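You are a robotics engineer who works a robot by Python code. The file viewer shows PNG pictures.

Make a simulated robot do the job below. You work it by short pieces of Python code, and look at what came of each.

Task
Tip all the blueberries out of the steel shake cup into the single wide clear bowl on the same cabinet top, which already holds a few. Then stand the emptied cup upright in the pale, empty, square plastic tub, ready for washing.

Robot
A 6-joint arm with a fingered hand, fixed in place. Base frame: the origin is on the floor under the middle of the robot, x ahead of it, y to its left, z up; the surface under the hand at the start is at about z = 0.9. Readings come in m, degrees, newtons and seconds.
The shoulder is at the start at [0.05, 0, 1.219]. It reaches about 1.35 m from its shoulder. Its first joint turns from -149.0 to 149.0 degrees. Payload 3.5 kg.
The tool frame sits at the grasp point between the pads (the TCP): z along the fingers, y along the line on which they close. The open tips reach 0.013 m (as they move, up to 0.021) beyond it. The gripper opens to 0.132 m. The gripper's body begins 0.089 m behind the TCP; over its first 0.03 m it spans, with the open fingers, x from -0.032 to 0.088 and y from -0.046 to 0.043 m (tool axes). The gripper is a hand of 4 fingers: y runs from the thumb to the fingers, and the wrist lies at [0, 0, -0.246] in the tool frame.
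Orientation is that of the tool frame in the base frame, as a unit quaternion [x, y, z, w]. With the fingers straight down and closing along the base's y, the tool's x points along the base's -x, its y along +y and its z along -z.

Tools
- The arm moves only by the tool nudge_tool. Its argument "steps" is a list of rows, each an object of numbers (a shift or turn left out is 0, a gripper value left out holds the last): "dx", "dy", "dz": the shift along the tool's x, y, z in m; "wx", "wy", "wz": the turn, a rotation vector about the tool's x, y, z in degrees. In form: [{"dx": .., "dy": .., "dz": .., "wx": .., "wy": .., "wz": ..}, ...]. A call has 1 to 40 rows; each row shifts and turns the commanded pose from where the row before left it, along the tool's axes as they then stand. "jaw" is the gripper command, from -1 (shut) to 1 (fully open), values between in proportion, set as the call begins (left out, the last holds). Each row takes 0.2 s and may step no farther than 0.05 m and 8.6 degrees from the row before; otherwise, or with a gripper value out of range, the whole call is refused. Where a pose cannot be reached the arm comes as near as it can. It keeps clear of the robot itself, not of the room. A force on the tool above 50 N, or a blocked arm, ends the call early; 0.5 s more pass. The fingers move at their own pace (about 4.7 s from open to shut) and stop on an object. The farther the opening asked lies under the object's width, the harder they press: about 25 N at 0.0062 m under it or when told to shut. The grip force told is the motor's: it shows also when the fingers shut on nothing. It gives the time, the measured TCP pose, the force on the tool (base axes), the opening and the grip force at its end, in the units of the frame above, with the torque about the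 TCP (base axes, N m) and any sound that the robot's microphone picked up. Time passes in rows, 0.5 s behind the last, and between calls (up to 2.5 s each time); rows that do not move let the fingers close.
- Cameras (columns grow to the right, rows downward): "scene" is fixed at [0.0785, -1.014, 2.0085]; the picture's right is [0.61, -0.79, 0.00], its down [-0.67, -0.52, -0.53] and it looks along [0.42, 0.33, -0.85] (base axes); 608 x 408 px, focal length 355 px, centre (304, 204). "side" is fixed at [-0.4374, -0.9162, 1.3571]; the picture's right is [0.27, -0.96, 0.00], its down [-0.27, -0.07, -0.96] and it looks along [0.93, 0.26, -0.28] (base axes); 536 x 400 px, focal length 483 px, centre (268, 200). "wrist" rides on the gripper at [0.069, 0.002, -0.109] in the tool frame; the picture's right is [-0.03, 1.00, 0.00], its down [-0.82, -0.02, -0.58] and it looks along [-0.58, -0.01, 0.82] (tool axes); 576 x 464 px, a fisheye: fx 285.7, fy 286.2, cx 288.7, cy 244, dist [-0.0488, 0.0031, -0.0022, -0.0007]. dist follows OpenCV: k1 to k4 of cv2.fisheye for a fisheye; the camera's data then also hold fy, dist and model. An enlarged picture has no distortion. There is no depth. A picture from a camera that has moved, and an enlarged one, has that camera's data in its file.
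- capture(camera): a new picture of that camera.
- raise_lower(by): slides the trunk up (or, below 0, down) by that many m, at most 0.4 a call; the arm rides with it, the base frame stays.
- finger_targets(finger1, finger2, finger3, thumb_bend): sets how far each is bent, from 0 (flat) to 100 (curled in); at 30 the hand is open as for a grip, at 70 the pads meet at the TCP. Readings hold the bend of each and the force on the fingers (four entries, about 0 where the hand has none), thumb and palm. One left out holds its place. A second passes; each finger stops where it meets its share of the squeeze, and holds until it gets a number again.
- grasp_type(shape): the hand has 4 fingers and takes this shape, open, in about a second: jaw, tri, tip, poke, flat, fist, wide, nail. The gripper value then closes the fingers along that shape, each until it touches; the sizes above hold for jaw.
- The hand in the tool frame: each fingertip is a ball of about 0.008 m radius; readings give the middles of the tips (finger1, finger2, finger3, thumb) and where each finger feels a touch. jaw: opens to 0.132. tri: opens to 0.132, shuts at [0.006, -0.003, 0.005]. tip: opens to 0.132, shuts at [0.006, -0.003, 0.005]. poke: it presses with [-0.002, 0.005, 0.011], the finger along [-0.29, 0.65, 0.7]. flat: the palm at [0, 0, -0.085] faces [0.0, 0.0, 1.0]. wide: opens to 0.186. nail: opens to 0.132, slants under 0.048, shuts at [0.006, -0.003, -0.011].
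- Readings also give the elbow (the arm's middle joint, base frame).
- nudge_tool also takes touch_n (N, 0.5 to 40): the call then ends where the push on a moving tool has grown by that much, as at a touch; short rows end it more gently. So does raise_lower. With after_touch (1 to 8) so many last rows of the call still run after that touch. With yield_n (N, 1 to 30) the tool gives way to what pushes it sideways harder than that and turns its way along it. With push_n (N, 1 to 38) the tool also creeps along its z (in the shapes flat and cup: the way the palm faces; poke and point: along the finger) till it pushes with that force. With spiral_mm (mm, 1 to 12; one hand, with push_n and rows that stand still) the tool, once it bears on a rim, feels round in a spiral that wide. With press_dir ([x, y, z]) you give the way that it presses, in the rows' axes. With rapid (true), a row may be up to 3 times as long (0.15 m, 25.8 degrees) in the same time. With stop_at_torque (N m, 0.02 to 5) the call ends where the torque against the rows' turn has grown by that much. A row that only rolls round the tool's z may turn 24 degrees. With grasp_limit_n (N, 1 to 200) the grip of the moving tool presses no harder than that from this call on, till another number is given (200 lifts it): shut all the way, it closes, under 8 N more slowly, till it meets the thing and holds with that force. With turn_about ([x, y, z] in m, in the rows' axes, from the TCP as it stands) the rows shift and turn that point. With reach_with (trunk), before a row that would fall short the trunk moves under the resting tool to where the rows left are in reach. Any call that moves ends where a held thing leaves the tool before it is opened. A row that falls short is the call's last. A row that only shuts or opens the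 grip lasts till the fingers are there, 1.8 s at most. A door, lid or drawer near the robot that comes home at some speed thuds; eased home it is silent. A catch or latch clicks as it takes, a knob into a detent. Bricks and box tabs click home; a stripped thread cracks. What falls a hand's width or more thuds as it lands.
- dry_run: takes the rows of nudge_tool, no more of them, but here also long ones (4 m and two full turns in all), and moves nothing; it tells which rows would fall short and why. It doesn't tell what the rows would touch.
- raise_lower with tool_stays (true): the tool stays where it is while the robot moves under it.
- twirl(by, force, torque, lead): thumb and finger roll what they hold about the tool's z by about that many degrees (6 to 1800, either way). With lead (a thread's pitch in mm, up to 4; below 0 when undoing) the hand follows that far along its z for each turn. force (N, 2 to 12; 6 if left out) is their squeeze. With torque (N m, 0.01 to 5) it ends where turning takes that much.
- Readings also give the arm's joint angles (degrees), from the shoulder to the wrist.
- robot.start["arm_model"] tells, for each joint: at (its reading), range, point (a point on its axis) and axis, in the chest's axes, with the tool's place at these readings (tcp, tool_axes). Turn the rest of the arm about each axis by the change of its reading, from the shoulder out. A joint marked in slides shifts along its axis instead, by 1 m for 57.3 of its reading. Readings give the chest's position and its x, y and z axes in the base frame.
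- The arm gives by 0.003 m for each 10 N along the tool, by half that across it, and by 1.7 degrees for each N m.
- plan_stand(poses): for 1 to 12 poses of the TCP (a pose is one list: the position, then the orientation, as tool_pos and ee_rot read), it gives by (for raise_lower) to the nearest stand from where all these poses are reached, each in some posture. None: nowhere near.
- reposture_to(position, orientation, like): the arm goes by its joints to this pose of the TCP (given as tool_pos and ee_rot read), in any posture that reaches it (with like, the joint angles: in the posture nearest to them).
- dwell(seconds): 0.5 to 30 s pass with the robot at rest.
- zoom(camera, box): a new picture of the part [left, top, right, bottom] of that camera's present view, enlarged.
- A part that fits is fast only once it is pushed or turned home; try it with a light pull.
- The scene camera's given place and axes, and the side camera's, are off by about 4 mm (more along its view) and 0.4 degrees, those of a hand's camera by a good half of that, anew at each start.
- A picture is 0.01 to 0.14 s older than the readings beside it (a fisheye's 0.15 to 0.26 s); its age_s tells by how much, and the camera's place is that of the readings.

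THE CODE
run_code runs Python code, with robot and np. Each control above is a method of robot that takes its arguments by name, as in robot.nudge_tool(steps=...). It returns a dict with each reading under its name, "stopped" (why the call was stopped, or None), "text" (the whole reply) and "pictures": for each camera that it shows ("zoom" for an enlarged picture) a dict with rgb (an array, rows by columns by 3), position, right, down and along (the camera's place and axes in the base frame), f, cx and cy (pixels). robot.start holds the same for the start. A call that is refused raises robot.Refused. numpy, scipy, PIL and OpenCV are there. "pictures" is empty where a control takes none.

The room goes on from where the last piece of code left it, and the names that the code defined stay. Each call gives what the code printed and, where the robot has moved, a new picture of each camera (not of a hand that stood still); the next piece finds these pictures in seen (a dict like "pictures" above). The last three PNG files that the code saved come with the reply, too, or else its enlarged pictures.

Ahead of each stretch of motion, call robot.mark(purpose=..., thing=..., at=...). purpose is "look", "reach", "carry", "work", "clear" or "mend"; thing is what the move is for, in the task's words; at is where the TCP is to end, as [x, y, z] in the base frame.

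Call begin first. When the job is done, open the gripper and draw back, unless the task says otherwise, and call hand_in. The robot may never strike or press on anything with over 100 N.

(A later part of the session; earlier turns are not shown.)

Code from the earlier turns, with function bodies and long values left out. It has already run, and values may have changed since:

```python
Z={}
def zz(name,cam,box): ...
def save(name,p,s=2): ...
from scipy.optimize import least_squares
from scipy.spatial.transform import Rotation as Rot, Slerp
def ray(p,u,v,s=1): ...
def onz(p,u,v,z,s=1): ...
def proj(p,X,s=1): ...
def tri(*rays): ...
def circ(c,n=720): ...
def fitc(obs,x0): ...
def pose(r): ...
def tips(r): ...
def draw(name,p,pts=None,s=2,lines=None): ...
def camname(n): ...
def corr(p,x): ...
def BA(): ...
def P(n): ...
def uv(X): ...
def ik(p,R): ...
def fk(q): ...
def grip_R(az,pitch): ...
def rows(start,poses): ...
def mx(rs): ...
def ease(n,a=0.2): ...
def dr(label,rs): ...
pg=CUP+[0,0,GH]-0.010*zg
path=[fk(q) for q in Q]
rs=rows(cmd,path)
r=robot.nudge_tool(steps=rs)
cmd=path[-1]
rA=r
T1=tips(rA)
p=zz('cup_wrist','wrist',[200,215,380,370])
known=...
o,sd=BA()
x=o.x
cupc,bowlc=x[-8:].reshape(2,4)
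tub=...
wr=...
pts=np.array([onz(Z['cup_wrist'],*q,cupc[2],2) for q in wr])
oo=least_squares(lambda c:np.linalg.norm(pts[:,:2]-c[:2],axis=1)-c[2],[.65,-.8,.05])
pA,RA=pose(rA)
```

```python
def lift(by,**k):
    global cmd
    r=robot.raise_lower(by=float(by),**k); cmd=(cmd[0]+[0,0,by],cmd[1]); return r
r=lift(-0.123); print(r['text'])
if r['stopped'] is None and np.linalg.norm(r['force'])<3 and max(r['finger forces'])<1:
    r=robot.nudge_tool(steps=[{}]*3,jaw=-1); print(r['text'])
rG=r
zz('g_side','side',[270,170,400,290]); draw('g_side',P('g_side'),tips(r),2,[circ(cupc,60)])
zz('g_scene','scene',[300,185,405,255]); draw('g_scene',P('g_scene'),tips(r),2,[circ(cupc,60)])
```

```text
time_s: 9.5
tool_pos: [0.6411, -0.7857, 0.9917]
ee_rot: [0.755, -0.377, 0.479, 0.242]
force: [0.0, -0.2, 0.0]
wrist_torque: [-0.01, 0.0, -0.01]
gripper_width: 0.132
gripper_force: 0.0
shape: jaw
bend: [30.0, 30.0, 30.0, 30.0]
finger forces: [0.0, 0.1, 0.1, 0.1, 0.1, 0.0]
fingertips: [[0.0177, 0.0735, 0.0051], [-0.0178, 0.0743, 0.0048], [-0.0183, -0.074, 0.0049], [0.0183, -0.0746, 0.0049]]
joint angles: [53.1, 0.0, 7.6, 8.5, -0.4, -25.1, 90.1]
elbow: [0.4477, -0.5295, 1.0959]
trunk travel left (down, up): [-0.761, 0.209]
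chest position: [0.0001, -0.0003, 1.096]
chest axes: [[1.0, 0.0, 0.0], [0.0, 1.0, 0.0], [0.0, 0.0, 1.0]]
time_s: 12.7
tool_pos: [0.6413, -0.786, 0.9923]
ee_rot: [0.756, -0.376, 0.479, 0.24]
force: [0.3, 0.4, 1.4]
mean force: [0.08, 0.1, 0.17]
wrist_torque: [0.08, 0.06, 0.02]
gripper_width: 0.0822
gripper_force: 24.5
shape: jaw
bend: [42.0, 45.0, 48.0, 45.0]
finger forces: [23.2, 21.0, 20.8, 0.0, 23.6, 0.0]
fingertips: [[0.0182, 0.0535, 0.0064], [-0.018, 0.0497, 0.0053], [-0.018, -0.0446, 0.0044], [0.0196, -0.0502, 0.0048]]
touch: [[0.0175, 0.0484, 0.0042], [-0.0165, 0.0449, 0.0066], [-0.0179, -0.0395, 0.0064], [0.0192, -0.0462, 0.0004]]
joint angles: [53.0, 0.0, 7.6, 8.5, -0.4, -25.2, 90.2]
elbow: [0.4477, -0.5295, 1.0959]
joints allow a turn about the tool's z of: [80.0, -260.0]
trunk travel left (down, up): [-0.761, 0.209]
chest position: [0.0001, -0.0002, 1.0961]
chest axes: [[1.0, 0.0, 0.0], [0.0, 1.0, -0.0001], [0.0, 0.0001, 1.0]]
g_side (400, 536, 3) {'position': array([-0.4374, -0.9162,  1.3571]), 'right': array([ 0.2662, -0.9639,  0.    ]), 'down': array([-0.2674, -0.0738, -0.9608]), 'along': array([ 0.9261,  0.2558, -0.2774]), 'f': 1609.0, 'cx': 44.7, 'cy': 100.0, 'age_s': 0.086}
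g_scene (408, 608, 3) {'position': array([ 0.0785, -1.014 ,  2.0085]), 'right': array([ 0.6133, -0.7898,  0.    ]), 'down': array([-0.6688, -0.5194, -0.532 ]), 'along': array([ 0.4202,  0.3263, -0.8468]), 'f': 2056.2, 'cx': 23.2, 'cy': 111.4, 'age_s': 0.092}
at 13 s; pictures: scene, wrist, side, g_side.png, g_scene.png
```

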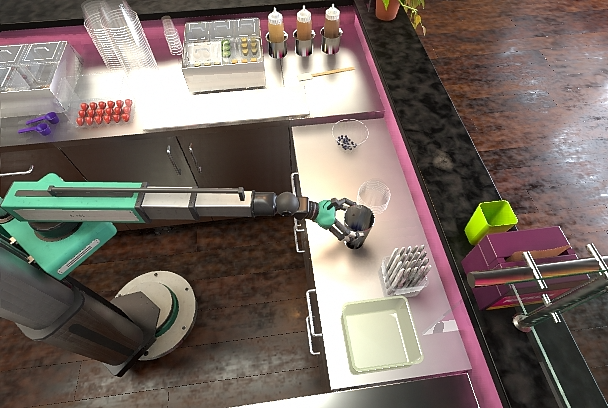

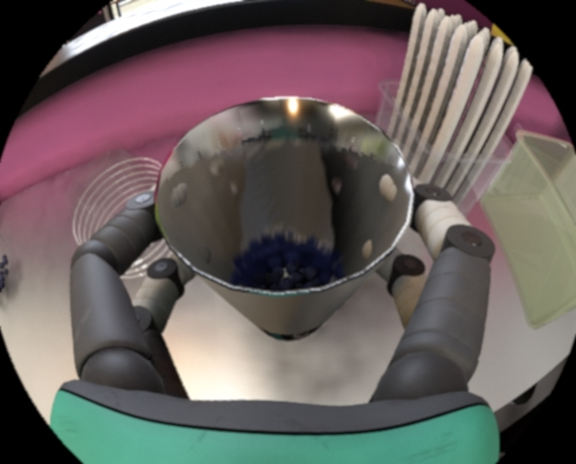

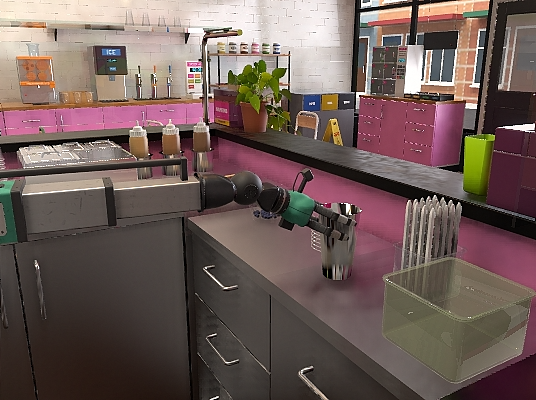

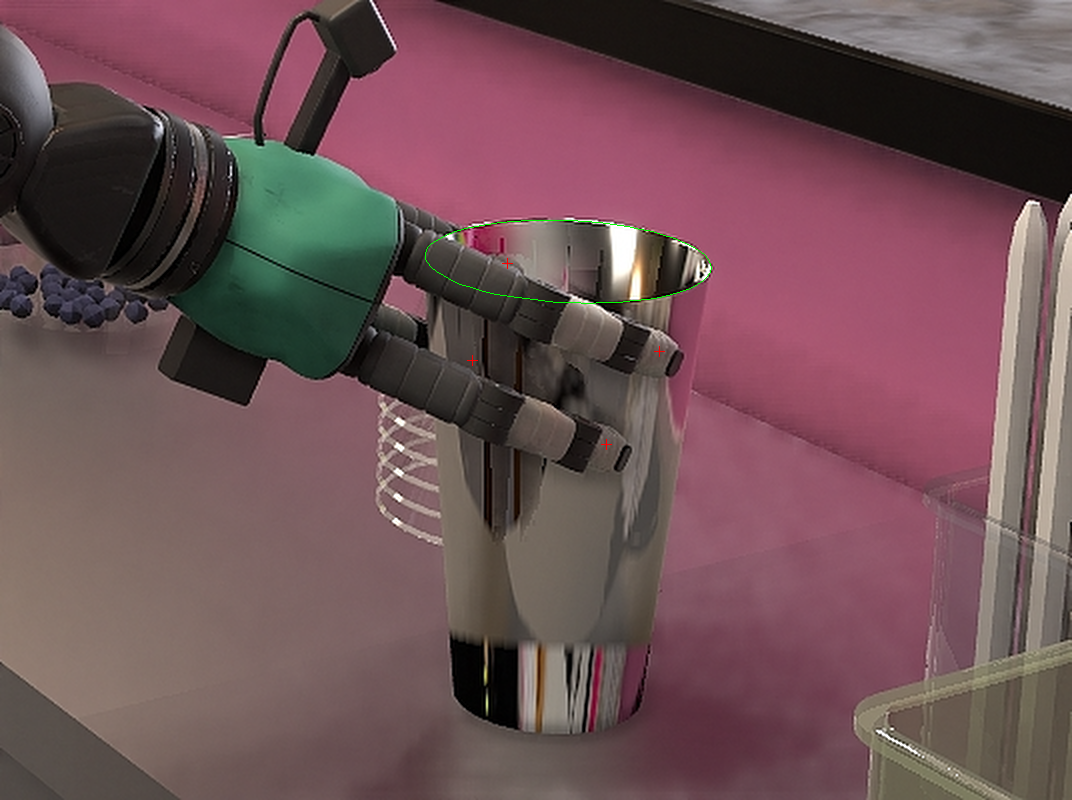

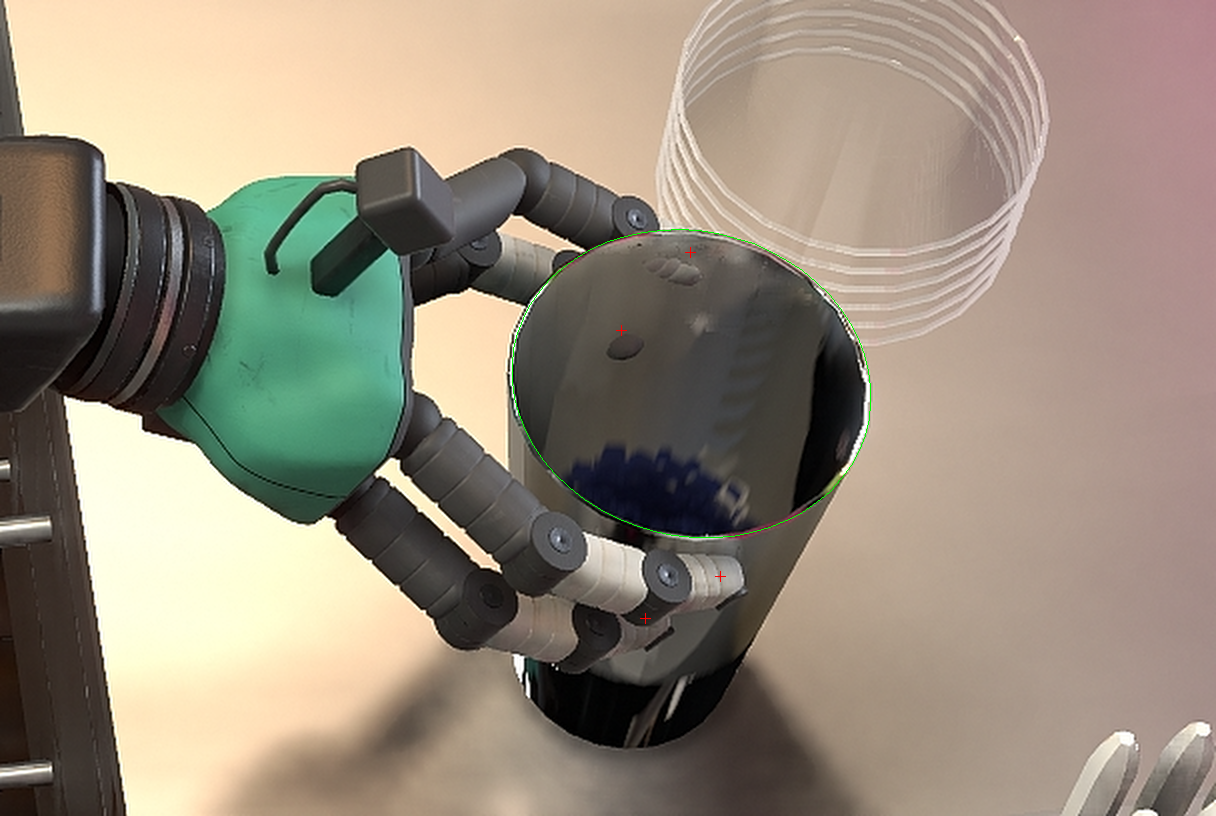

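```python
from scipy.interpolate import PchipInterpolator as PC, CubicSpline
W0=seen['wrist']['rgb'].copy()
pG,RG=pose(rG)
azG=np.degrees(np.arctan2(RG.as_matrix()[1,2],RG.as_matrix()[0,2]))
Rcup0=Rot.from_euler('z',azG,degrees=True)   # cup frame: origin rim centre, x forward, z up
C_R=RG.inv()*Rcup0; C_p=RG.inv().apply(np.array([0.6438,-0.7924,1.0247])-pG); print(C_p)
RR,RB,HC=0.0497,0.0355,0.165
t=np.linspace(0,2*np.pi,72,endpoint=False)
CUPPTS=np.vstack([np.c_[(RR+(RB-RR)*s)*np.cos(t),(RR+(RB-RR)*s)*np.sin(t),np.full(72,-HC*s)] for s in np.linspace(0,1,45)])
def seg(a,b,r,n=8): return [np.r_[np.array(a)+(np.array(b)-a)*s,r] for s in np.linspace(0,1,n)]
HS=[]
for tp in rG['fingertips']:
    sg=np.sign(tp[1]); X=tp[0]
    HS+=seg([X,sg*.033,-.085],[X,sg*.061,-.048],.012)+seg([X,sg*.061,-.048],[X,sg*.058,-.014],.011)+seg([X,sg*.058,-.014],tp,.009)
for sx in(-1,1):
    for sy in(-1,1): HS+=seg([sx*.018,sy*.031,-.1],[sx*.012,sy*.015,-.15],.016)
HS+=seg([0,0,-.13],[0,0,-.246],.042)+seg([.03,0,-.125],[.078,0,-.118],.02)+seg([-.04,0,-.115],[-.04,0,-.135],.02)
HS=np.array(HS)
BOWL=bowlc.copy(); STK=np.array([0.8276,-0.756])
def cup_pose(p,R): return p+R.apply(C_p),R*C_R
def d_seg(rz,a,b):
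    a=np.array(a);b=np.array(b);s=np.clip((rz-a)@(b-a)/((b-a)@(b-a)),0,1);return np.linalg.norm(rz-a-s[:,None]*(b-a),axis=1)
def clear(p,R):
    c,Rc=cup_pose(p,R); out=[]
    for X,rad in((c+Rc.apply(CUPPTS),0),(p+R.apply(HS[:,:3]),HS[:,3])):
        rz=np.c_[np.linalg.norm(X[:,:2]-BOWL[:2],axis=1),X[:,2]]
        db=np.min(d_seg(rz,[BOWL[3],BOWL[2]],[.05,.86])-.002-rad)
        rz=np.c_[np.linalg.norm(X[:,:2]-STK,axis=1),X[:,2]]
        ds=np.min(np.minimum(np.minimum(d_seg(rz,[.06,.86],[.06,.92]),d_seg(rz,[.06,.92],[.046,1.0])),d_seg(rz,[0,1.0],[.046,1.0]))-rad)
        U=(X[:,0]+X[:,1])/2**.5;V=(X[:,0]-X[:,1])/2**.5
        dc=np.min(X[:,2]-rad-np.where(U+rad>.48,.92,.86)); dw=np.min(1.275-V-rad)
        out+=[db,ds,dc,dw]
    return np.array(out)
def lip_of(p,R):
    c,Rc=cup_pose(p,R); a=Rc.apply([0,0,1]); g=np.array([0,0,-1.]); g=g-a*(g@a); g/=max(np.linalg.norm(g),1e-9)
    return c+RR*g,np.degrees(np.arccos(a[2])),np.degrees(np.arctan2(a[1],a[0]))
def tool_for(al,ga,be,xy,H,ref='lip'):
    Rt=Rot.from_euler('z',ga,degrees=True)*Rot.from_euler('y',al,degrees=True)
    Rc=Rt*Rot.from_euler('z',be-90,degrees=True); R=Rc*C_R.inv()
    off=R.apply(C_p)+(Rt.apply([RR,0,0]) if ref=='lip' else 0)
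    return np.array([xy[0]-off[0],xy[1]-off[1],H+0.2463*R.as_matrix()[2,2]]),R
from scipy.optimize import brentq
AL=[60,70,80,90,100,110,120]
f_ga=PC(AL,[48,51,54,57,61,66,73]); f_z=PC(AL,[.982,.968,.957,.949,.944,.943,.947]); f_d=PC(AL,[.046,.039,.034,.032,.031,.028,.024])
def pour_pose(al,H,off=np.zeros(3)):
    ga=float(f_ga(al)); xy=BOWL[:2]+off[:2]-float(f_d(al))*np.array([np.cos(np.radians(ga)),np.sin(np.radians(ga))])
    be=brentq(lambda b:lip_of(*tool_for(al,ga,b,xy,H))[0][2]-float(f_z(al))-off[2],-20,89)
    return tool_for(al,ga,be,xy,H),be
H=ik(*cmd)[1]+0.04; print(H)
for al in range(60,121,5):
    ps,be=pour_pose(al,H); print(al,round(be,1),ik(*ps).round(2),clear(*ps).round(3),uv(cup_pose(*ps)[0]))
```

```text
[ 0.0321  0.0019 -0.0078]
1.1360000000000001
60 22.5 [ 28.17   1.14   0.88 -37.19 -40.12  65.85] [0.03  0.021 0.052 0.135 0.026 0.116 0.094 0.148] [0.2814 1.0901 1.025 ]
65 24.8 [ 27.72   1.14   0.89 -37.47 -41.31  60.42] [0.025 0.026 0.058 0.134 0.024 0.125 0.092 0.144] [0.2891 1.0913 1.0196]
70 27.0 [ 27.22   1.14   0.89 -38.18 -42.62  55.39] [0.022 0.032 0.065 0.131 0.022 0.135 0.091 0.141] [0.2964 1.0922 1.0147]
75 29.4 [ 26.65   1.14   0.9  -39.23 -44.06  50.68] [0.019 0.039 0.073 0.126 0.019 0.145 0.09  0.138] [0.3035 1.0928 1.0101]
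80 31.8 [ 26.04   1.14   0.91 -40.54 -45.63  46.2 ] [0.017 0.047 0.082 0.121 0.017 0.153 0.087 0.136] [0.31   1.093  1.0059]
85 34.4 [ 25.42   1.14   0.91 -42.11 -47.4   41.94] [0.016 0.05  0.092 0.117 0.015 0.155 0.085 0.135] [0.3156 1.0931 1.0021]
90 37.2 [ 24.76   1.14   0.92 -43.8  -49.3   37.7 ] [0.017 0.053 0.089 0.113 0.014 0.156 0.085 0.133] [0.3208 1.093  0.9987]
95 40.4 [ 24.1    1.14   0.93 -45.44 -51.29  33.18] [0.017 0.058 0.086 0.108 0.014 0.158 0.085 0.132] [0.3257 1.0929 0.9954]
100 44.0 [ 23.4    1.14   0.94 -47.25 -53.4   28.64] [0.019 0.065 0.084 0.104 0.015 0.161 0.086 0.131] [0.3306 1.0925 0.9929]
105 48.0 [ 22.6    1.14   0.94 -49.31 -55.77  24.16] [0.022 0.075 0.083 0.099 0.018 0.165 0.089 0.13 ] [0.3361 1.0917 0.9913]
110 53.0 [ 21.69   1.14   0.96 -51.44 -58.78  19.36] [0.026 0.086 0.083 0.096 0.022 0.171 0.092 0.13 ] [0.3418 1.0903 0.9897]
115 59.0 [ 20.72   1.14   0.97 -53.79 -62.27  14.21] [0.031 0.101 0.084 0.092 0.028 0.178 0.098 0.131] [0.3474 1.0885 0.9892]
120 66.9 [ 19.61   1.14   0.99 -56.52 -67.05   8.57] [0.037 0.119 0.087 0.09  0.036 0.187 0.107 0.13 ] [0.3529 1.086  0.99  ]
at 13 s; pictures: none, as the robot has not moved
```

```python
f_ga=PC(AL,[42,47,52,56,61,66,73]); f_d=PC(AL,[.038,.035,.033,.032,.031,.028,.024])
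ps60,be60=pour_pose(60,H); e=uv(cup_pose(*ps60)[0])
st=(cmd[0]+[0,0,.04],cmd[1]); s0=uv(cup_pose(*st)[0])
def xy(u,v): return np.array([(u+v)/2**.5,(u-v)/2**.5])
def bez(Pn,s):
    Pn=np.array(Pn,float)
    while len(Pn)>1: Pn=Pn[:-1]*(1-s)+Pn[1:]*s
    return Pn[0]
def sm(x): x=np.clip(x,0,1); return x*x*(3-2*x)
carry=[]
for s in ease(26,0.25):
    c=bez([s0[:2],(0.03,0.935),(0.2,0.965),e[:2]],s)
    al=60*np.clip((s-.35)/.65,0,1)**1.35; be=be60*np.clip((al-20)/40,0,1)**1.5; ga=azG+90+(42-azG-90)*s
    ps=tool_for(al,ga,be,xy(*c),H,'c'); carry.append(ps)
    print(round(al),ik(*ps).round(2),clear(*ps).round(3))
print(mx(rows(st,carry)))
```

```text
0 [ 53.02   1.14   0.76  -0.01 -25.21  89.84] [0.346 0.09  0.039 0.211 0.328 0.095 0.144 0.238]
0 [ 52.57   1.14   0.76  -0.79 -25.21  90.71] [0.34  0.086 0.039 0.214 0.322 0.093 0.144 0.242]
0 [ 51.82   1.14   0.75  -2.09 -25.22  92.14] [0.33  0.081 0.039 0.22  0.313 0.09  0.144 0.248]
0 [ 50.8    1.14   0.74  -3.88 -25.27  94.12] [0.317 0.075 0.039 0.227 0.302 0.087 0.144 0.255]
0 [ 49.54   1.14   0.73  -6.1  -25.36  96.57] [0.301 0.068 0.039 0.235 0.288 0.085 0.144 0.263]
0 [ 48.09   1.14   0.72  -8.63 -25.52  99.37] [0.284 0.062 0.039 0.241 0.272 0.085 0.144 0.269]
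0 [ 46.56   1.14   0.72 -11.3  -25.74 102.34] [0.266 0.058 0.039 0.247 0.256 0.087 0.144 0.275]
0 [ 44.98   1.14   0.71 -13.99 -26.03 105.33] [0.247 0.054 0.039 0.251 0.24  0.09  0.144 0.279]
0 [ 43.39   1.14   0.71 -16.64 -26.39 108.29] [0.229 0.052 0.039 0.253 0.224 0.095 0.144 0.282]
0 [ 41.77   1.14   0.71 -19.43 -26.85 111.19] [0.21  0.052 0.038 0.255 0.208 0.101 0.144 0.284]
2 [ 39.99   1.14   0.71 -23.93 -27.75 114.02] [0.195 0.053 0.037 0.255 0.192 0.107 0.142 0.284]
5 [ 38.17   1.14   0.71 -28.83 -28.97 116.47] [0.18  0.054 0.036 0.253 0.177 0.103 0.14  0.283]
8 [ 36.36   1.14   0.72 -33.7  -30.43 118.38] [0.166 0.054 0.036 0.25  0.162 0.102 0.139 0.28 ]
12 [ 34.6    1.14   0.73 -38.38 -32.1  119.69] [0.152 0.055 0.037 0.246 0.148 0.102 0.137 0.277]
16 [ 32.9    1.14   0.74 -42.8  -33.91 120.37] [0.138 0.053 0.038 0.241 0.133 0.104 0.136 0.272]
20 [ 31.29   1.14   0.75 -46.93 -35.81 120.42] [0.126 0.051 0.042 0.234 0.12  0.105 0.136 0.265]
25 [ 30.02   1.14   0.76 -49.42 -37.14 118.33] [0.113 0.048 0.045 0.226 0.107 0.106 0.135 0.259]
30 [ 29.03   1.14   0.78 -50.66 -38.08 114.56] [0.1   0.045 0.048 0.217 0.095 0.107 0.131 0.251]
35 [ 28.24   1.14   0.79 -50.93 -38.82 109.51] [0.088 0.041 0.05  0.207 0.082 0.108 0.127 0.24 ]
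40 [ 27.63   1.14   0.81 -50.36 -39.54 103.35] [0.075 0.037 0.052 0.195 0.07  0.11  0.122 0.225]
45 [ 27.16   1.14   0.82 -49.11 -40.43  96.48] [0.062 0.034 0.053 0.182 0.058 0.112 0.116 0.209]
50 [ 26.8    1.14   0.84 -47.53 -41.55  89.61] [0.05  0.032 0.053 0.17  0.046 0.115 0.109 0.194]
54 [ 26.54   1.14   0.86 -45.98 -42.85  83.5 ] [0.04  0.031 0.053 0.159 0.036 0.118 0.103 0.18 ]
57 [ 26.35   1.14   0.87 -44.77 -44.08  78.76] [0.033 0.031 0.052 0.15  0.028 0.121 0.098 0.168]
59 [ 26.24   1.14   0.88 -44.02 -44.98  75.79] [0.028 0.032 0.052 0.144 0.024 0.124 0.095 0.161]
60 [ 26.2    1.14   0.88 -43.77 -45.31  74.79] [0.026 0.032 0.052 0.142 0.022 0.125 0.094 0.159]
(np.float64(0.02117827972218941), np.float64(6.220798370211031), 26)
at 13 s; pictures: none, as the robot has not moved
```

```python
robot.mark(purpose='carry',thing='steel shake cup with blueberries',at=[float(v) for v in carry[-1][0]])
r=lift(0.04); print(r['text'])
def cup_lines(r):
    c,Rc=cup_pose(*pose(r)); return [c+Rc.apply(CUPPTS[:72]),c+Rc.apply(CUPPTS[-72:])]
zz('g_side','side',[270,160,400,280]); draw('g_side',P('g_side'),None,2,cup_lines(r))
zz('g_scene','scene',[300,180,405,250]); draw('g_scene',P('g_scene'),None,2,cup_lines(r))
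dr('carry',rows(cmd,carry))
```

```text
time_s: 13.8
tool_pos: [0.6412, -0.7867, 1.0315]
ee_rot: [0.755, -0.376, 0.48, 0.242]
force: [0.3, -0.3, -2.9]
wrist_torque: [0.03, 0.0, 0.02]
gripper_width: 0.0819
gripper_force: 24.7
shape: jaw
bend: [42.0, 45.0, 48.0, 45.0]
finger forces: [23.3, 21.3, 20.8, 0.0, 23.6, 0.2]
fingertips: [[0.0187, 0.0542, 0.0051], [-0.018, 0.0497, 0.0053], [-0.018, -0.0446, 0.0044], [0.0187, -0.0503, 0.0052]]
touch: [[0.0177, 0.0489, 0.0038], [-0.0164, 0.0451, 0.0061], [-0.0182, -0.0398, 0.0056], [0.0189, -0.0458, 0.0003]]
joint angles: [53.1, 0.0, 7.6, 8.5, -0.4, -25.0, 90.1]
elbow: [0.4469, -0.5259, 1.1353]
trunk travel left (down, up): [-0.801, 0.169]
chest position: [0.0008, 0.0, 1.1354]
chest axes: [[1.0, 0.0, -0.0001], [0.0, 1.0, 0.0002], [0.0001, -0.0002, 1.0]]
g_side (400, 536, 3) {'position': array([-0.4374, -0.9162,  1.3571]), 'right': array([ 0.2662, -0.9639,  0.    ]), 'down': array([-0.2674, -0.0738, -0.9608]), 'along': array([ 0.9261,  0.2558, -0.2774]), 'f': 1609.0, 'cx': 44.7, 'cy': 133.3, 'age_s': 0.067}
g_scene (408, 608, 3) {'position': array([ 0.0785, -1.014 ,  2.0085]), 'right': array([ 0.6133, -0.7898,  0.    ]), 'down': array([-0.6688, -0.5194, -0.532 ]), 'along': array([ 0.4202,  0.3263, -0.8468]), 'f': 2056.2, 'cx': 23.2, 'cy': 140.3, 'age_s': 0.073}
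carry -> every row is in reach
at 14 s; pictures: scene, wrist, side, g_side.png, g_scene.png
```

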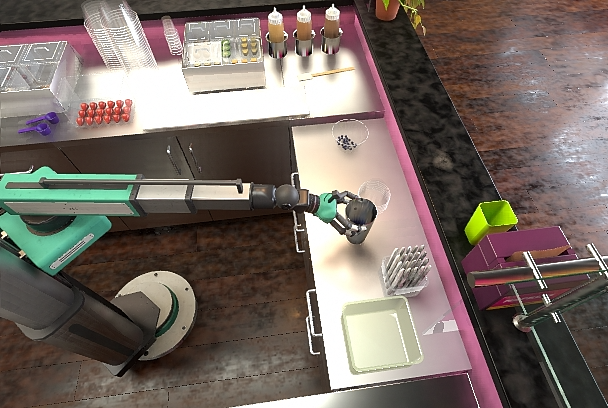

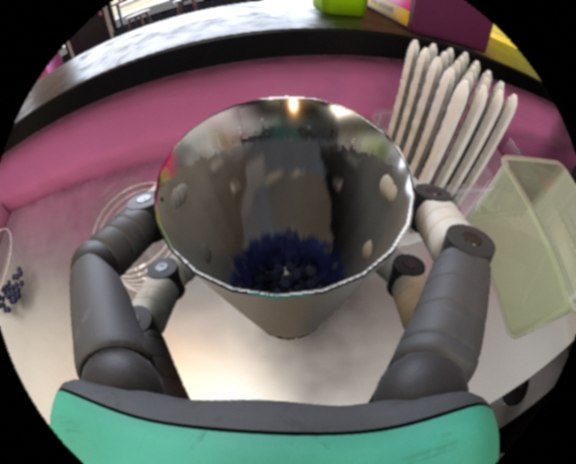

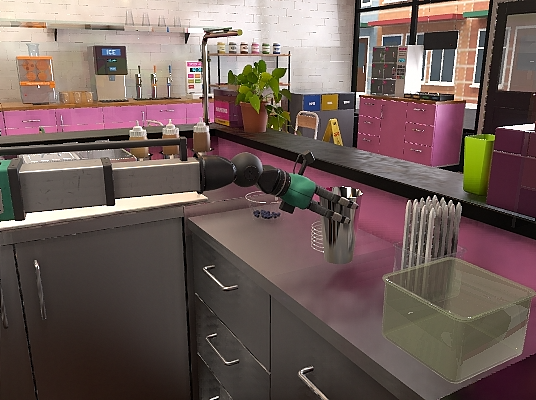

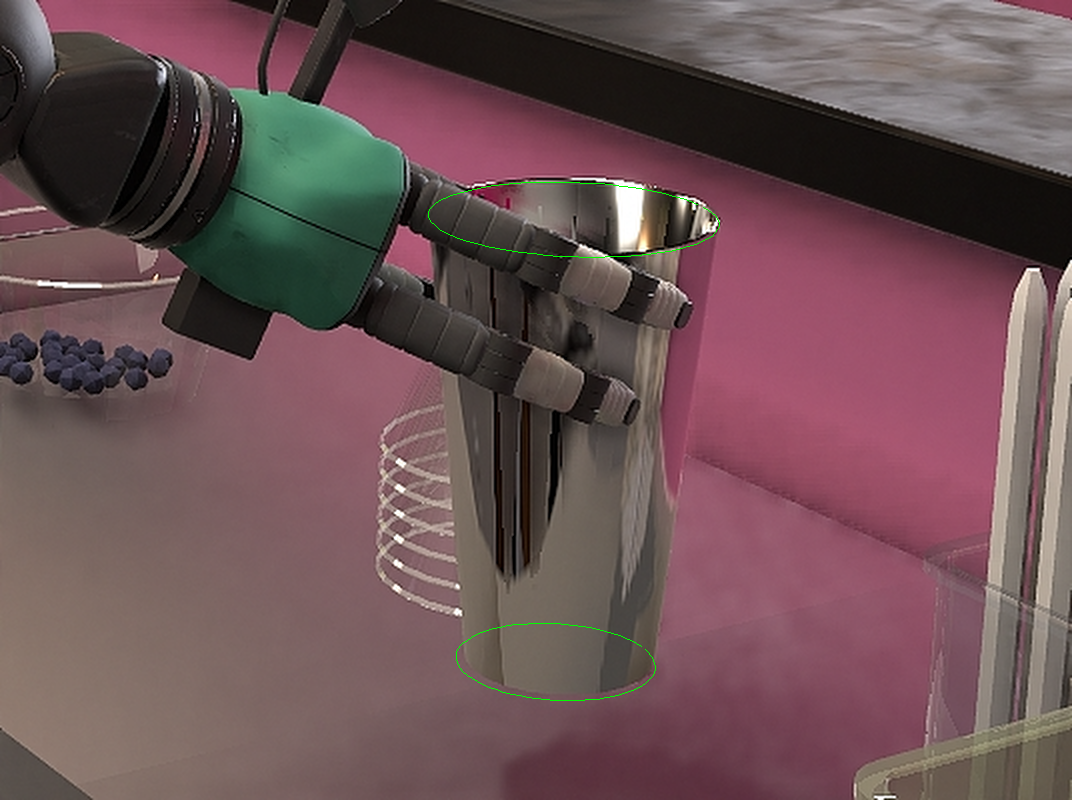

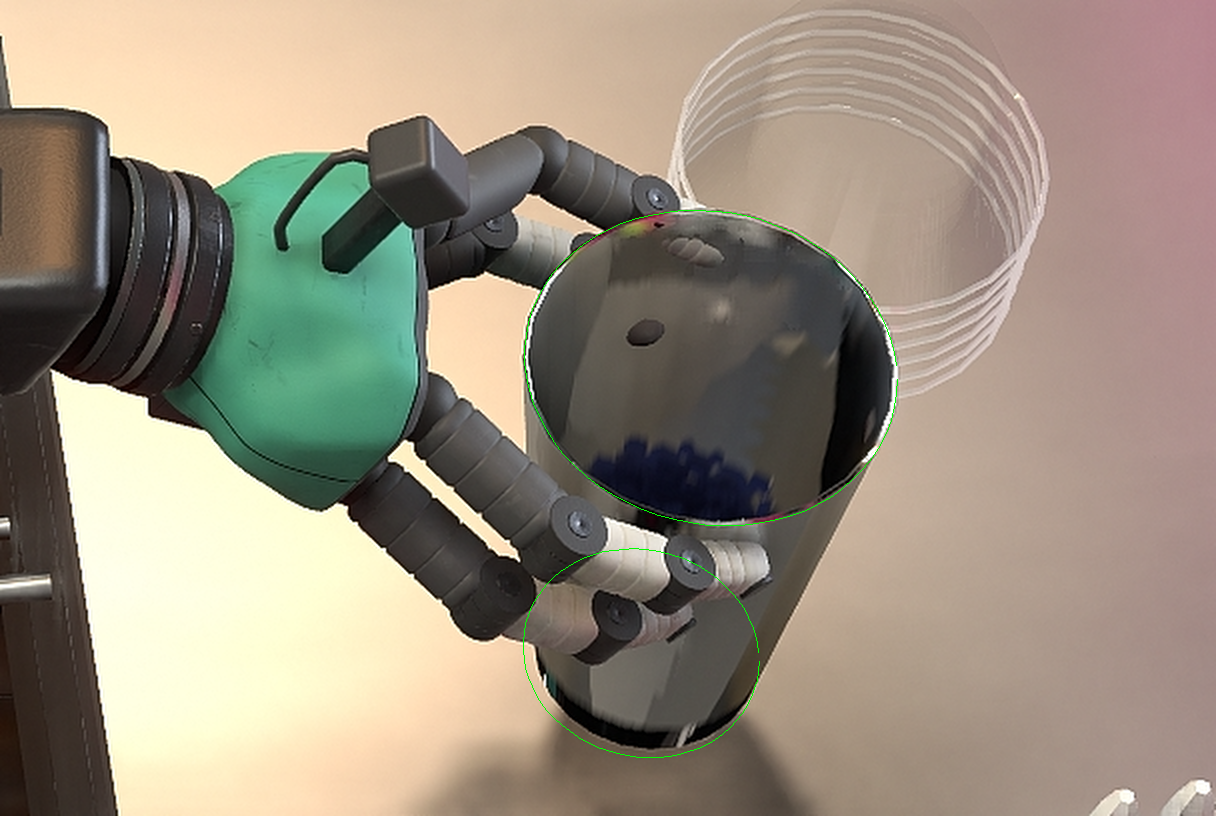

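```python
def go(path,**k):
    global cmd
    rs=rows(cmd,path); r=robot.nudge_tool(steps=rs,**k)
    cmd=path[-1] if r['stopped'] is None else pose(r)
    print(r['text']); print('stopped',r['stopped'],'err',pose(r)[0]-path[-1][0],(pose(r)[1]*path[-1][1].inv()).as_rotvec(degrees=True))
    return r
r=go(carry); print(lip_of(*pose(r)))
def views(r,ov=True):
    L=cup_lines(r)+[circ(BOWL,60)] if ov else None
    zz('p_side','side',[220,140,360,245]); draw('p_side',P('p_side'),None,2,L)
    zz('p_scene','scene',[290,105,425,195]); draw('p_scene',P('p_scene'),None,2,L)
    p=zz('p_wrist','wrist',[40,30,440,380]); draw('p_wrist',p,None,2,L)
views(r)
```

```text
time_s: 19.5
tool_pos: [0.9462, -0.5729, 1.0097]
ee_rot: [0.87, 0.06, 0.207, 0.444]
force: [0.5, 0.1, -2.0]
wrist_torque: [0.09, -0.06, 0.0]
gripper_width: 0.0818
gripper_force: 25.0
shape: jaw
bend: [42.0, 45.0, 48.0, 45.0]
finger forces: [22.7, 20.9, 21.3, 0.0, 23.8, 0.0]
fingertips: [[0.0181, 0.054, 0.0064], [-0.0177, 0.0492, 0.0051], [-0.018, -0.0446, 0.0044], [0.0187, -0.0503, 0.0052]]
touch: [[0.0182, 0.0488, 0.0036], [-0.0173, 0.0446, 0.0056], [-0.0184, -0.0403, 0.0065], [0.0194, -0.0457, 0.0]]
joint angles: [26.1, 0.0, 11.2, 12.0, -43.4, -45.6, 74.5]
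elbow: [0.7523, -0.3439, 1.1369]
joints allow a turn about the tool's z of: [90.0, -240.0]
trunk travel left (down, up): [-0.801, 0.169]
chest position: [-0.0002, 0.0008, 1.138]
chest axes: [[1.0, 0.0, -0.0002], [0.0, 1.0, 0.0001], [0.0002, -0.0001, 1.0]]
stopped None err [0.0015 0.0023 0.0001] [0.3938 0.243  0.115 ]
(array([ 0.9905, -0.5423,  0.9822]), np.float64(59.91763788228249), np.float64(41.85167408054563))
p_side (400, 536, 3) {'position': array([-0.4374, -0.9162,  1.3571]), 'right': array([ 0.2662, -0.9639,  0.    ]), 'down': array([-0.2674, -0.0738, -0.9608]), 'along': array([ 0.9261,  0.2558, -0.2774]), 'f': 1838.8, 'cx': 184.2, 'cy': 228.6, 'age_s': 0.098}
p_scene (408, 608, 3) {'position': array([ 0.0785, -1.014 ,  2.0085]), 'right': array([ 0.6133, -0.7898,  0.    ]), 'down': array([-0.6688, -0.5194, -0.532 ]), 'along': array([ 0.4202,  0.3263, -0.8468]), 'f': 1599.3, 'cx': 63.1, 'cy': 447.2, 'age_s': 0.07}
p_wrist (576, 576, 3) {'position': array([ 0.9638, -0.4744,  1.088 ]), 'right': array([-0.1023, -0.6045,  0.79  ]), 'down': array([-0.9771,  0.2101,  0.0342]), 'along': array([-0.1866, -0.7684, -0.6122]), 'f': 193.6, 'cx': 414.8, 'cy': 414.8, 'age_s': 0.226}
at 20 s; pictures: scene, wrist, side, p_side.png, p_scene.png, p_wrist.png
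```

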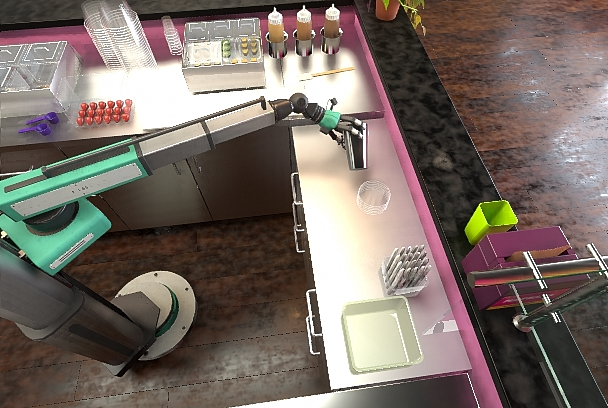

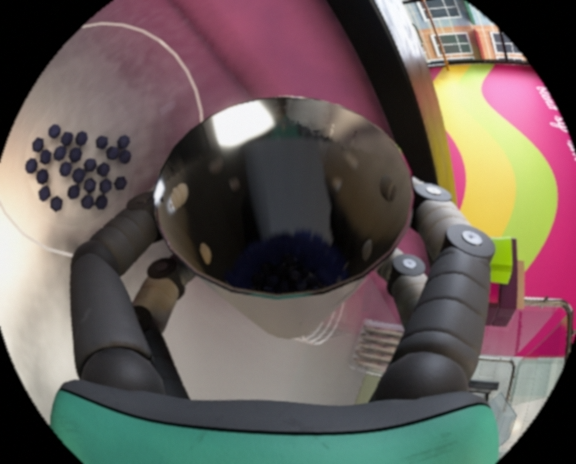

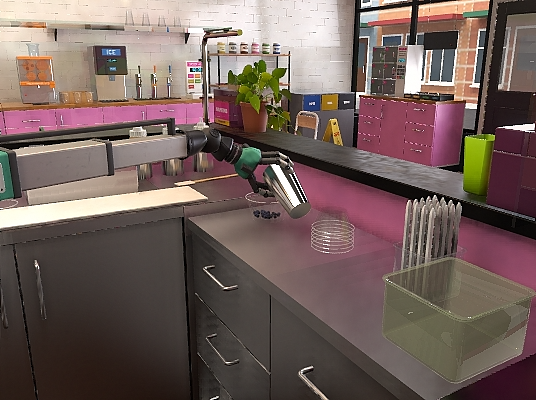

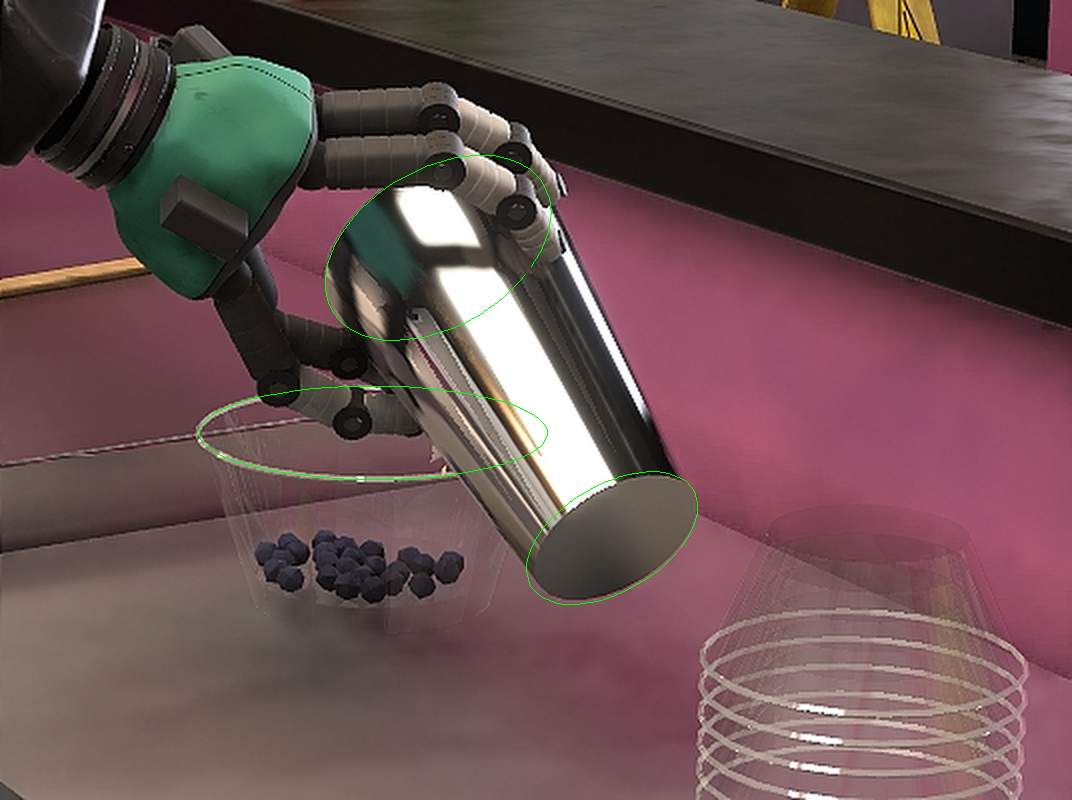

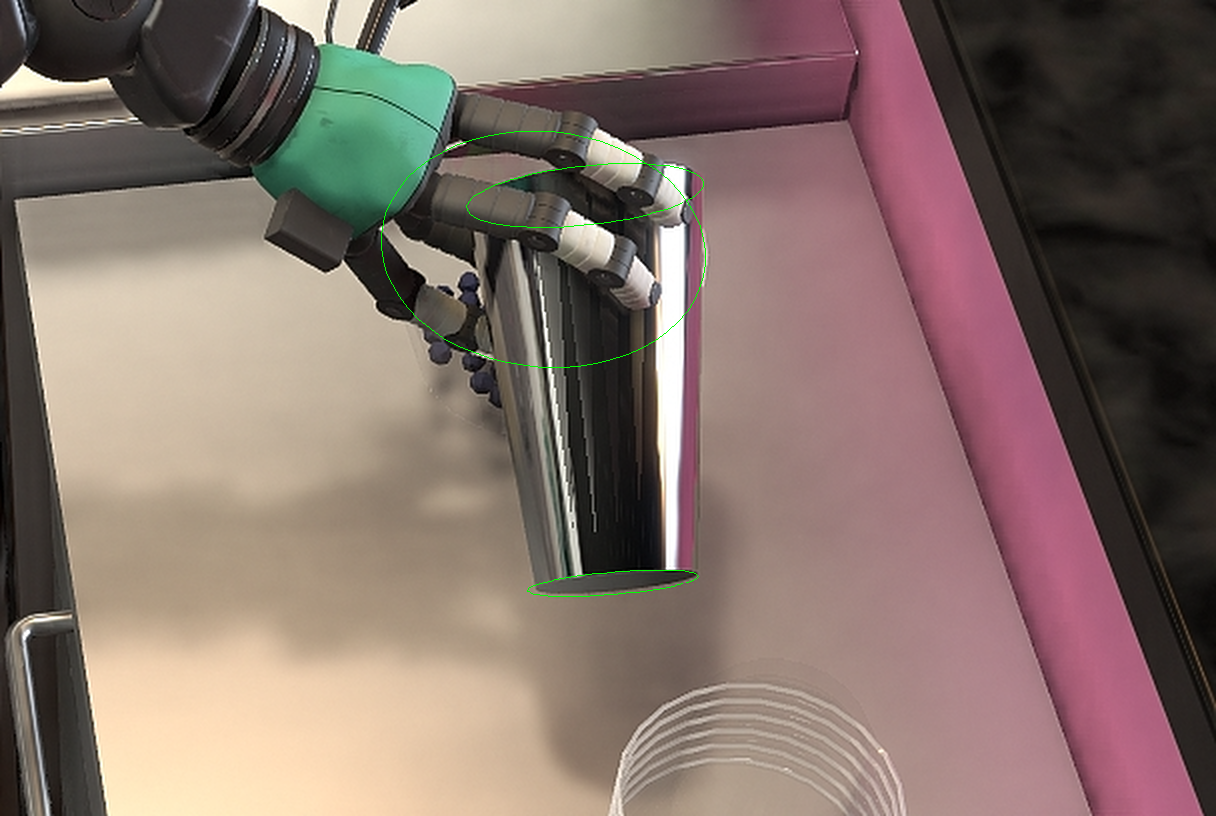

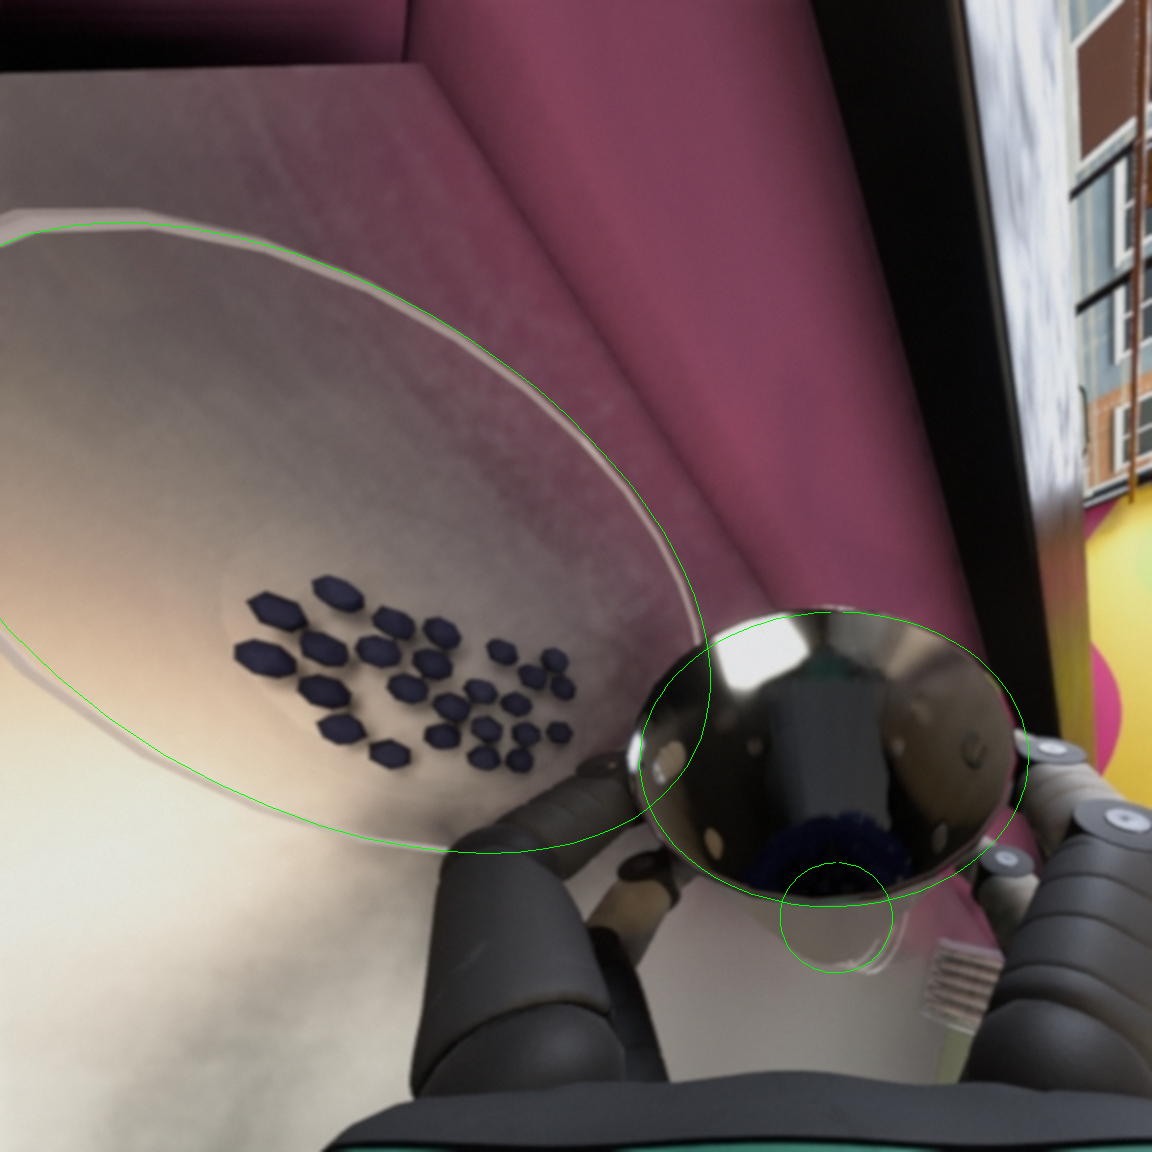

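```python
def inside(box=[150,90,420,310],g=0.5):
    p=zz('in_wrist','wrist',box); q=dict(p); q['rgb']=((p['rgb']/255.)**g*255).astype(np.uint8); draw('in_wrist',q,None,2)
inside([210,200,370,320])
als=np.r_[61,63,66,69,72,74.5,77,79,np.arange(80.5,100.1,1.3)]
pour1=[pour_pose(a,H)[0] for a in als]; print(als,mx(rows(cmd,pour1)))
dr('pour1',rows(cmd,pour1))
```

```text
in_wrist (576, 576, 3) {'position': array([ 0.9638, -0.4744,  1.088 ]), 'right': array([-0.1023, -0.6045,  0.79  ]), 'down': array([-0.9771,  0.2101,  0.0342]), 'along': array([-0.1866, -0.7684, -0.6122]), 'f': 968.8, 'cx': 282.9, 'cy': 228.9, 'age_s': 0.226}
[ 61.   63.   66.   69.   72.   74.5  77.   79.   80.5  81.8  83.1  84.4  85.7  87.   88.3  89.6  90.9  92.2  93.5  94.8  96.1  97.4  98.7 100. ] (np.float64(0.0035986796720463084), np.float64(3.8490018021496026), 24)
pour1 -> every row is in reach
at 20 s; pictures: scene, wrist, side, in_wrist.png
```

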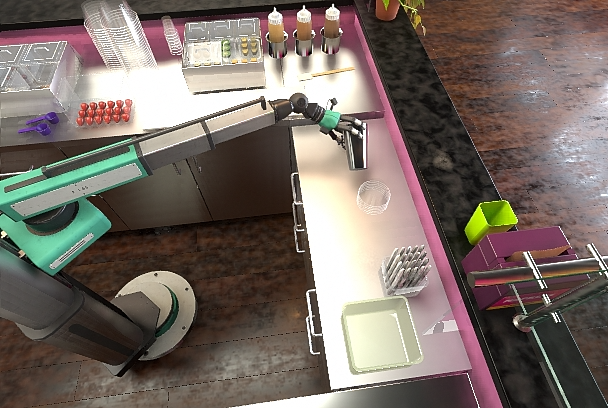

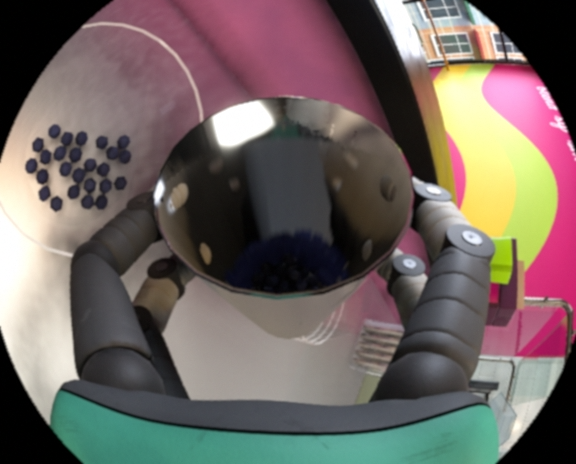

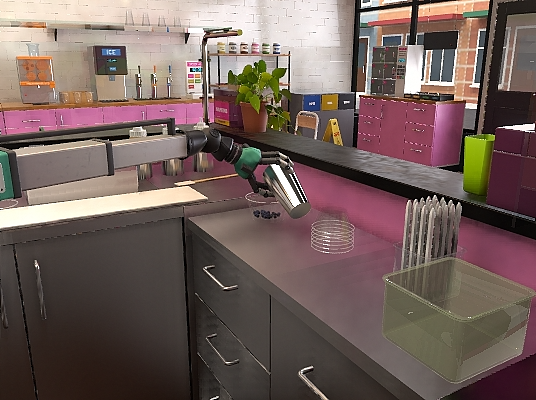

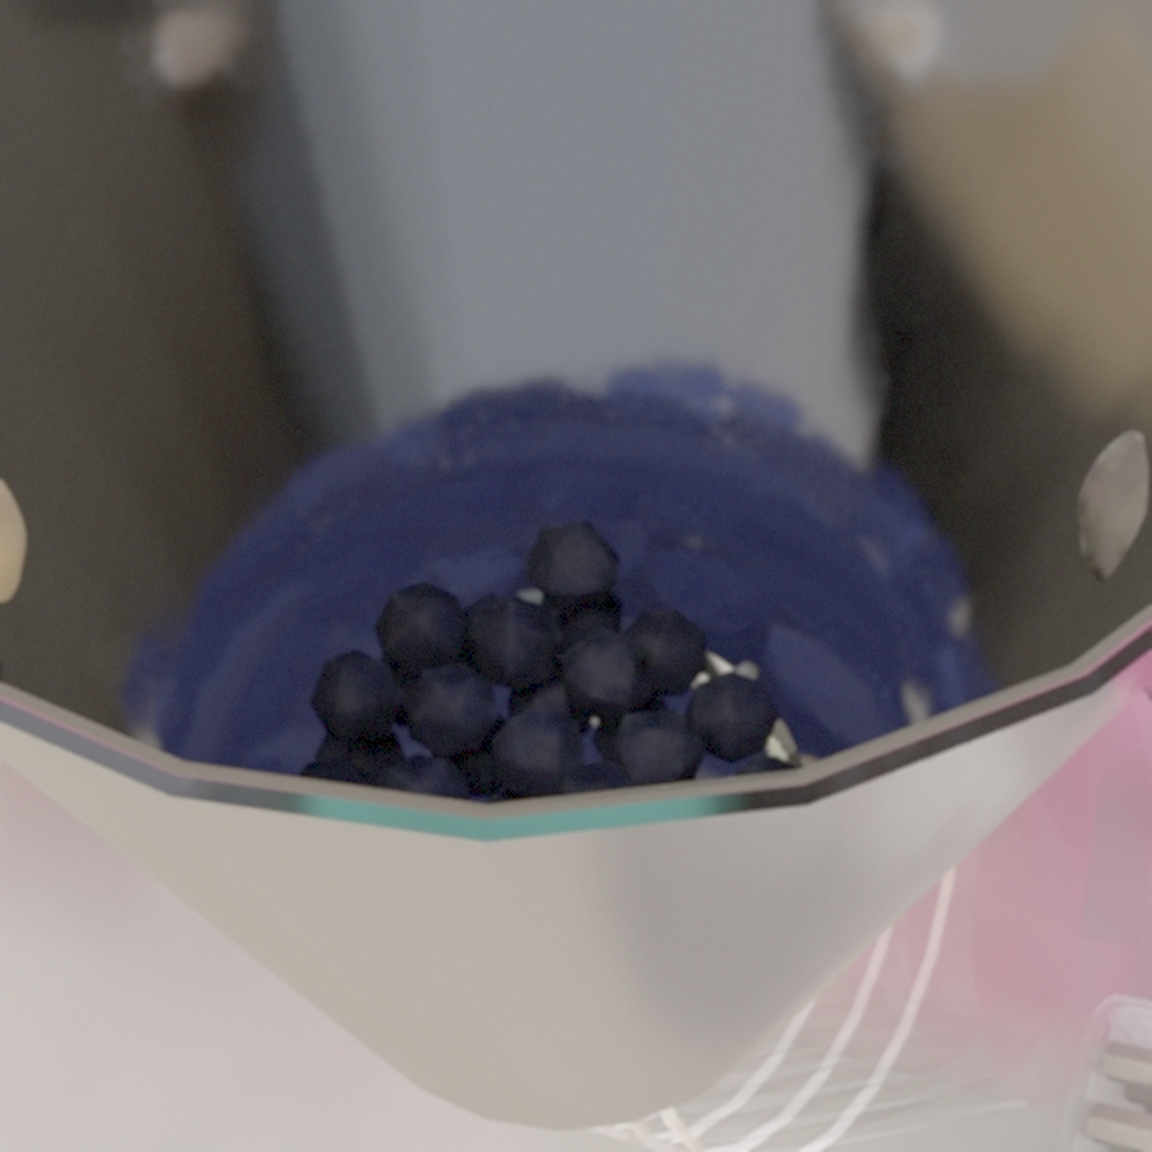

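```python
robot.mark(purpose='work',thing='tip the blueberries from the steel shake cup into the wide clear bowl',at=[float(v) for v in pour1[-1][0]])
r=go(pour1); print(lip_of(*pose(r)),clear(*pose(r)))
def views(r,ov=False):
    L=cup_lines(r)+[circ(BOWL,60)] if ov else None
    zz('p_side','side',[220,140,360,245]); draw('p_side',P('p_side'),None,2,L)
    zz('p_scene','scene',[290,105,425,195]); draw('p_scene',P('p_scene'),None,2,L)
    inside()
views(r)
```

```text
time_s: 24.8
tool_pos: [0.985, -0.5621, 1.0026]
ee_rot: [0.781, 0.402, -0.045, 0.475]
force: [0.3, -0.6, -2.1]
wrist_torque: [0.11, -0.05, 0.01]
gripper_width: 0.0818
gripper_force: 24.8
shape: jaw
bend: [42.0, 45.0, 48.0, 45.0]
finger forces: [22.5, 20.8, 20.9, 0.0, 23.7, 0.0]
fingertips: [[0.0181, 0.0542, 0.005], [-0.0177, 0.0492, 0.0051], [-0.018, -0.0446, 0.0044], [0.019, -0.0496, 0.0049]]
touch: [[0.018, 0.0498, 0.0042], [-0.0165, 0.0449, 0.0063], [-0.0178, -0.0406, 0.0059], [0.0186, -0.0458, 0.0]]
joint angles: [23.3, 0.0, 12.6, 13.4, -47.3, -53.5, 28.7]
elbow: [0.8146, -0.3325, 1.1356]
joints allow a turn about the tool's z of: [140.0, -200.0]
trunk travel left (down, up): [-0.801, 0.169]
chest position: [0.0, 0.0015, 1.1371]
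chest axes: [[1.0, 0.0, -0.0002], [0.0, 1.0, 0.0], [0.0002, 0.0, 1.0]]
stopped None err [-0.0008  0.0011  0.0008] [-0.0826  0.1011 -0.019 ]
(array([ 1.0012, -0.5453,  0.9448]), np.float64(100.12124215606363), np.float64(60.9895632790578)) [0.0197 0.0655 0.0848 0.1049 0.0156 0.1613 0.0867 0.1321]
p_side (400, 536, 3) {'position': array([-0.4374, -0.9162,  1.3571]), 'right': array([ 0.2662, -0.9639,  0.    ]), 'down': array([-0.2674, -0.0738, -0.9608]), 'along': array([ 0.9261,  0.2558, -0.2774]), 'f': 1838.8, 'cx': 184.2, 'cy': 228.6, 'age_s': 0.075}
p_scene (408, 608, 3) {'position': array([ 0.0785, -1.014 ,  2.0085]), 'right': array([ 0.6133, -0.7898,  0.    ]), 'down': array([-0.6688, -0.5194, -0.532 ]), 'along': array([ 0.4202,  0.3263, -0.8468]), 'f': 1599.3, 'cx': 63.1, 'cy': 447.2, 'age_s': 0.081}
in_wrist (576, 576, 3) {'position': array([ 0.9989, -0.4367,  1.0319]), 'right': array([ 0.652 , -0.2417,  0.7187]), 'down': array([-0.7445, -0.0242,  0.6672]), 'along': array([-0.1438, -0.9701, -0.1957]), 'f': 482.6, 'cx': 297.7, 'cy': 390.1, 'age_s': 0.23}
at 26 s; pictures: scene, wrist, side, p_side.png, p_scene.png, in_wrist.png
```

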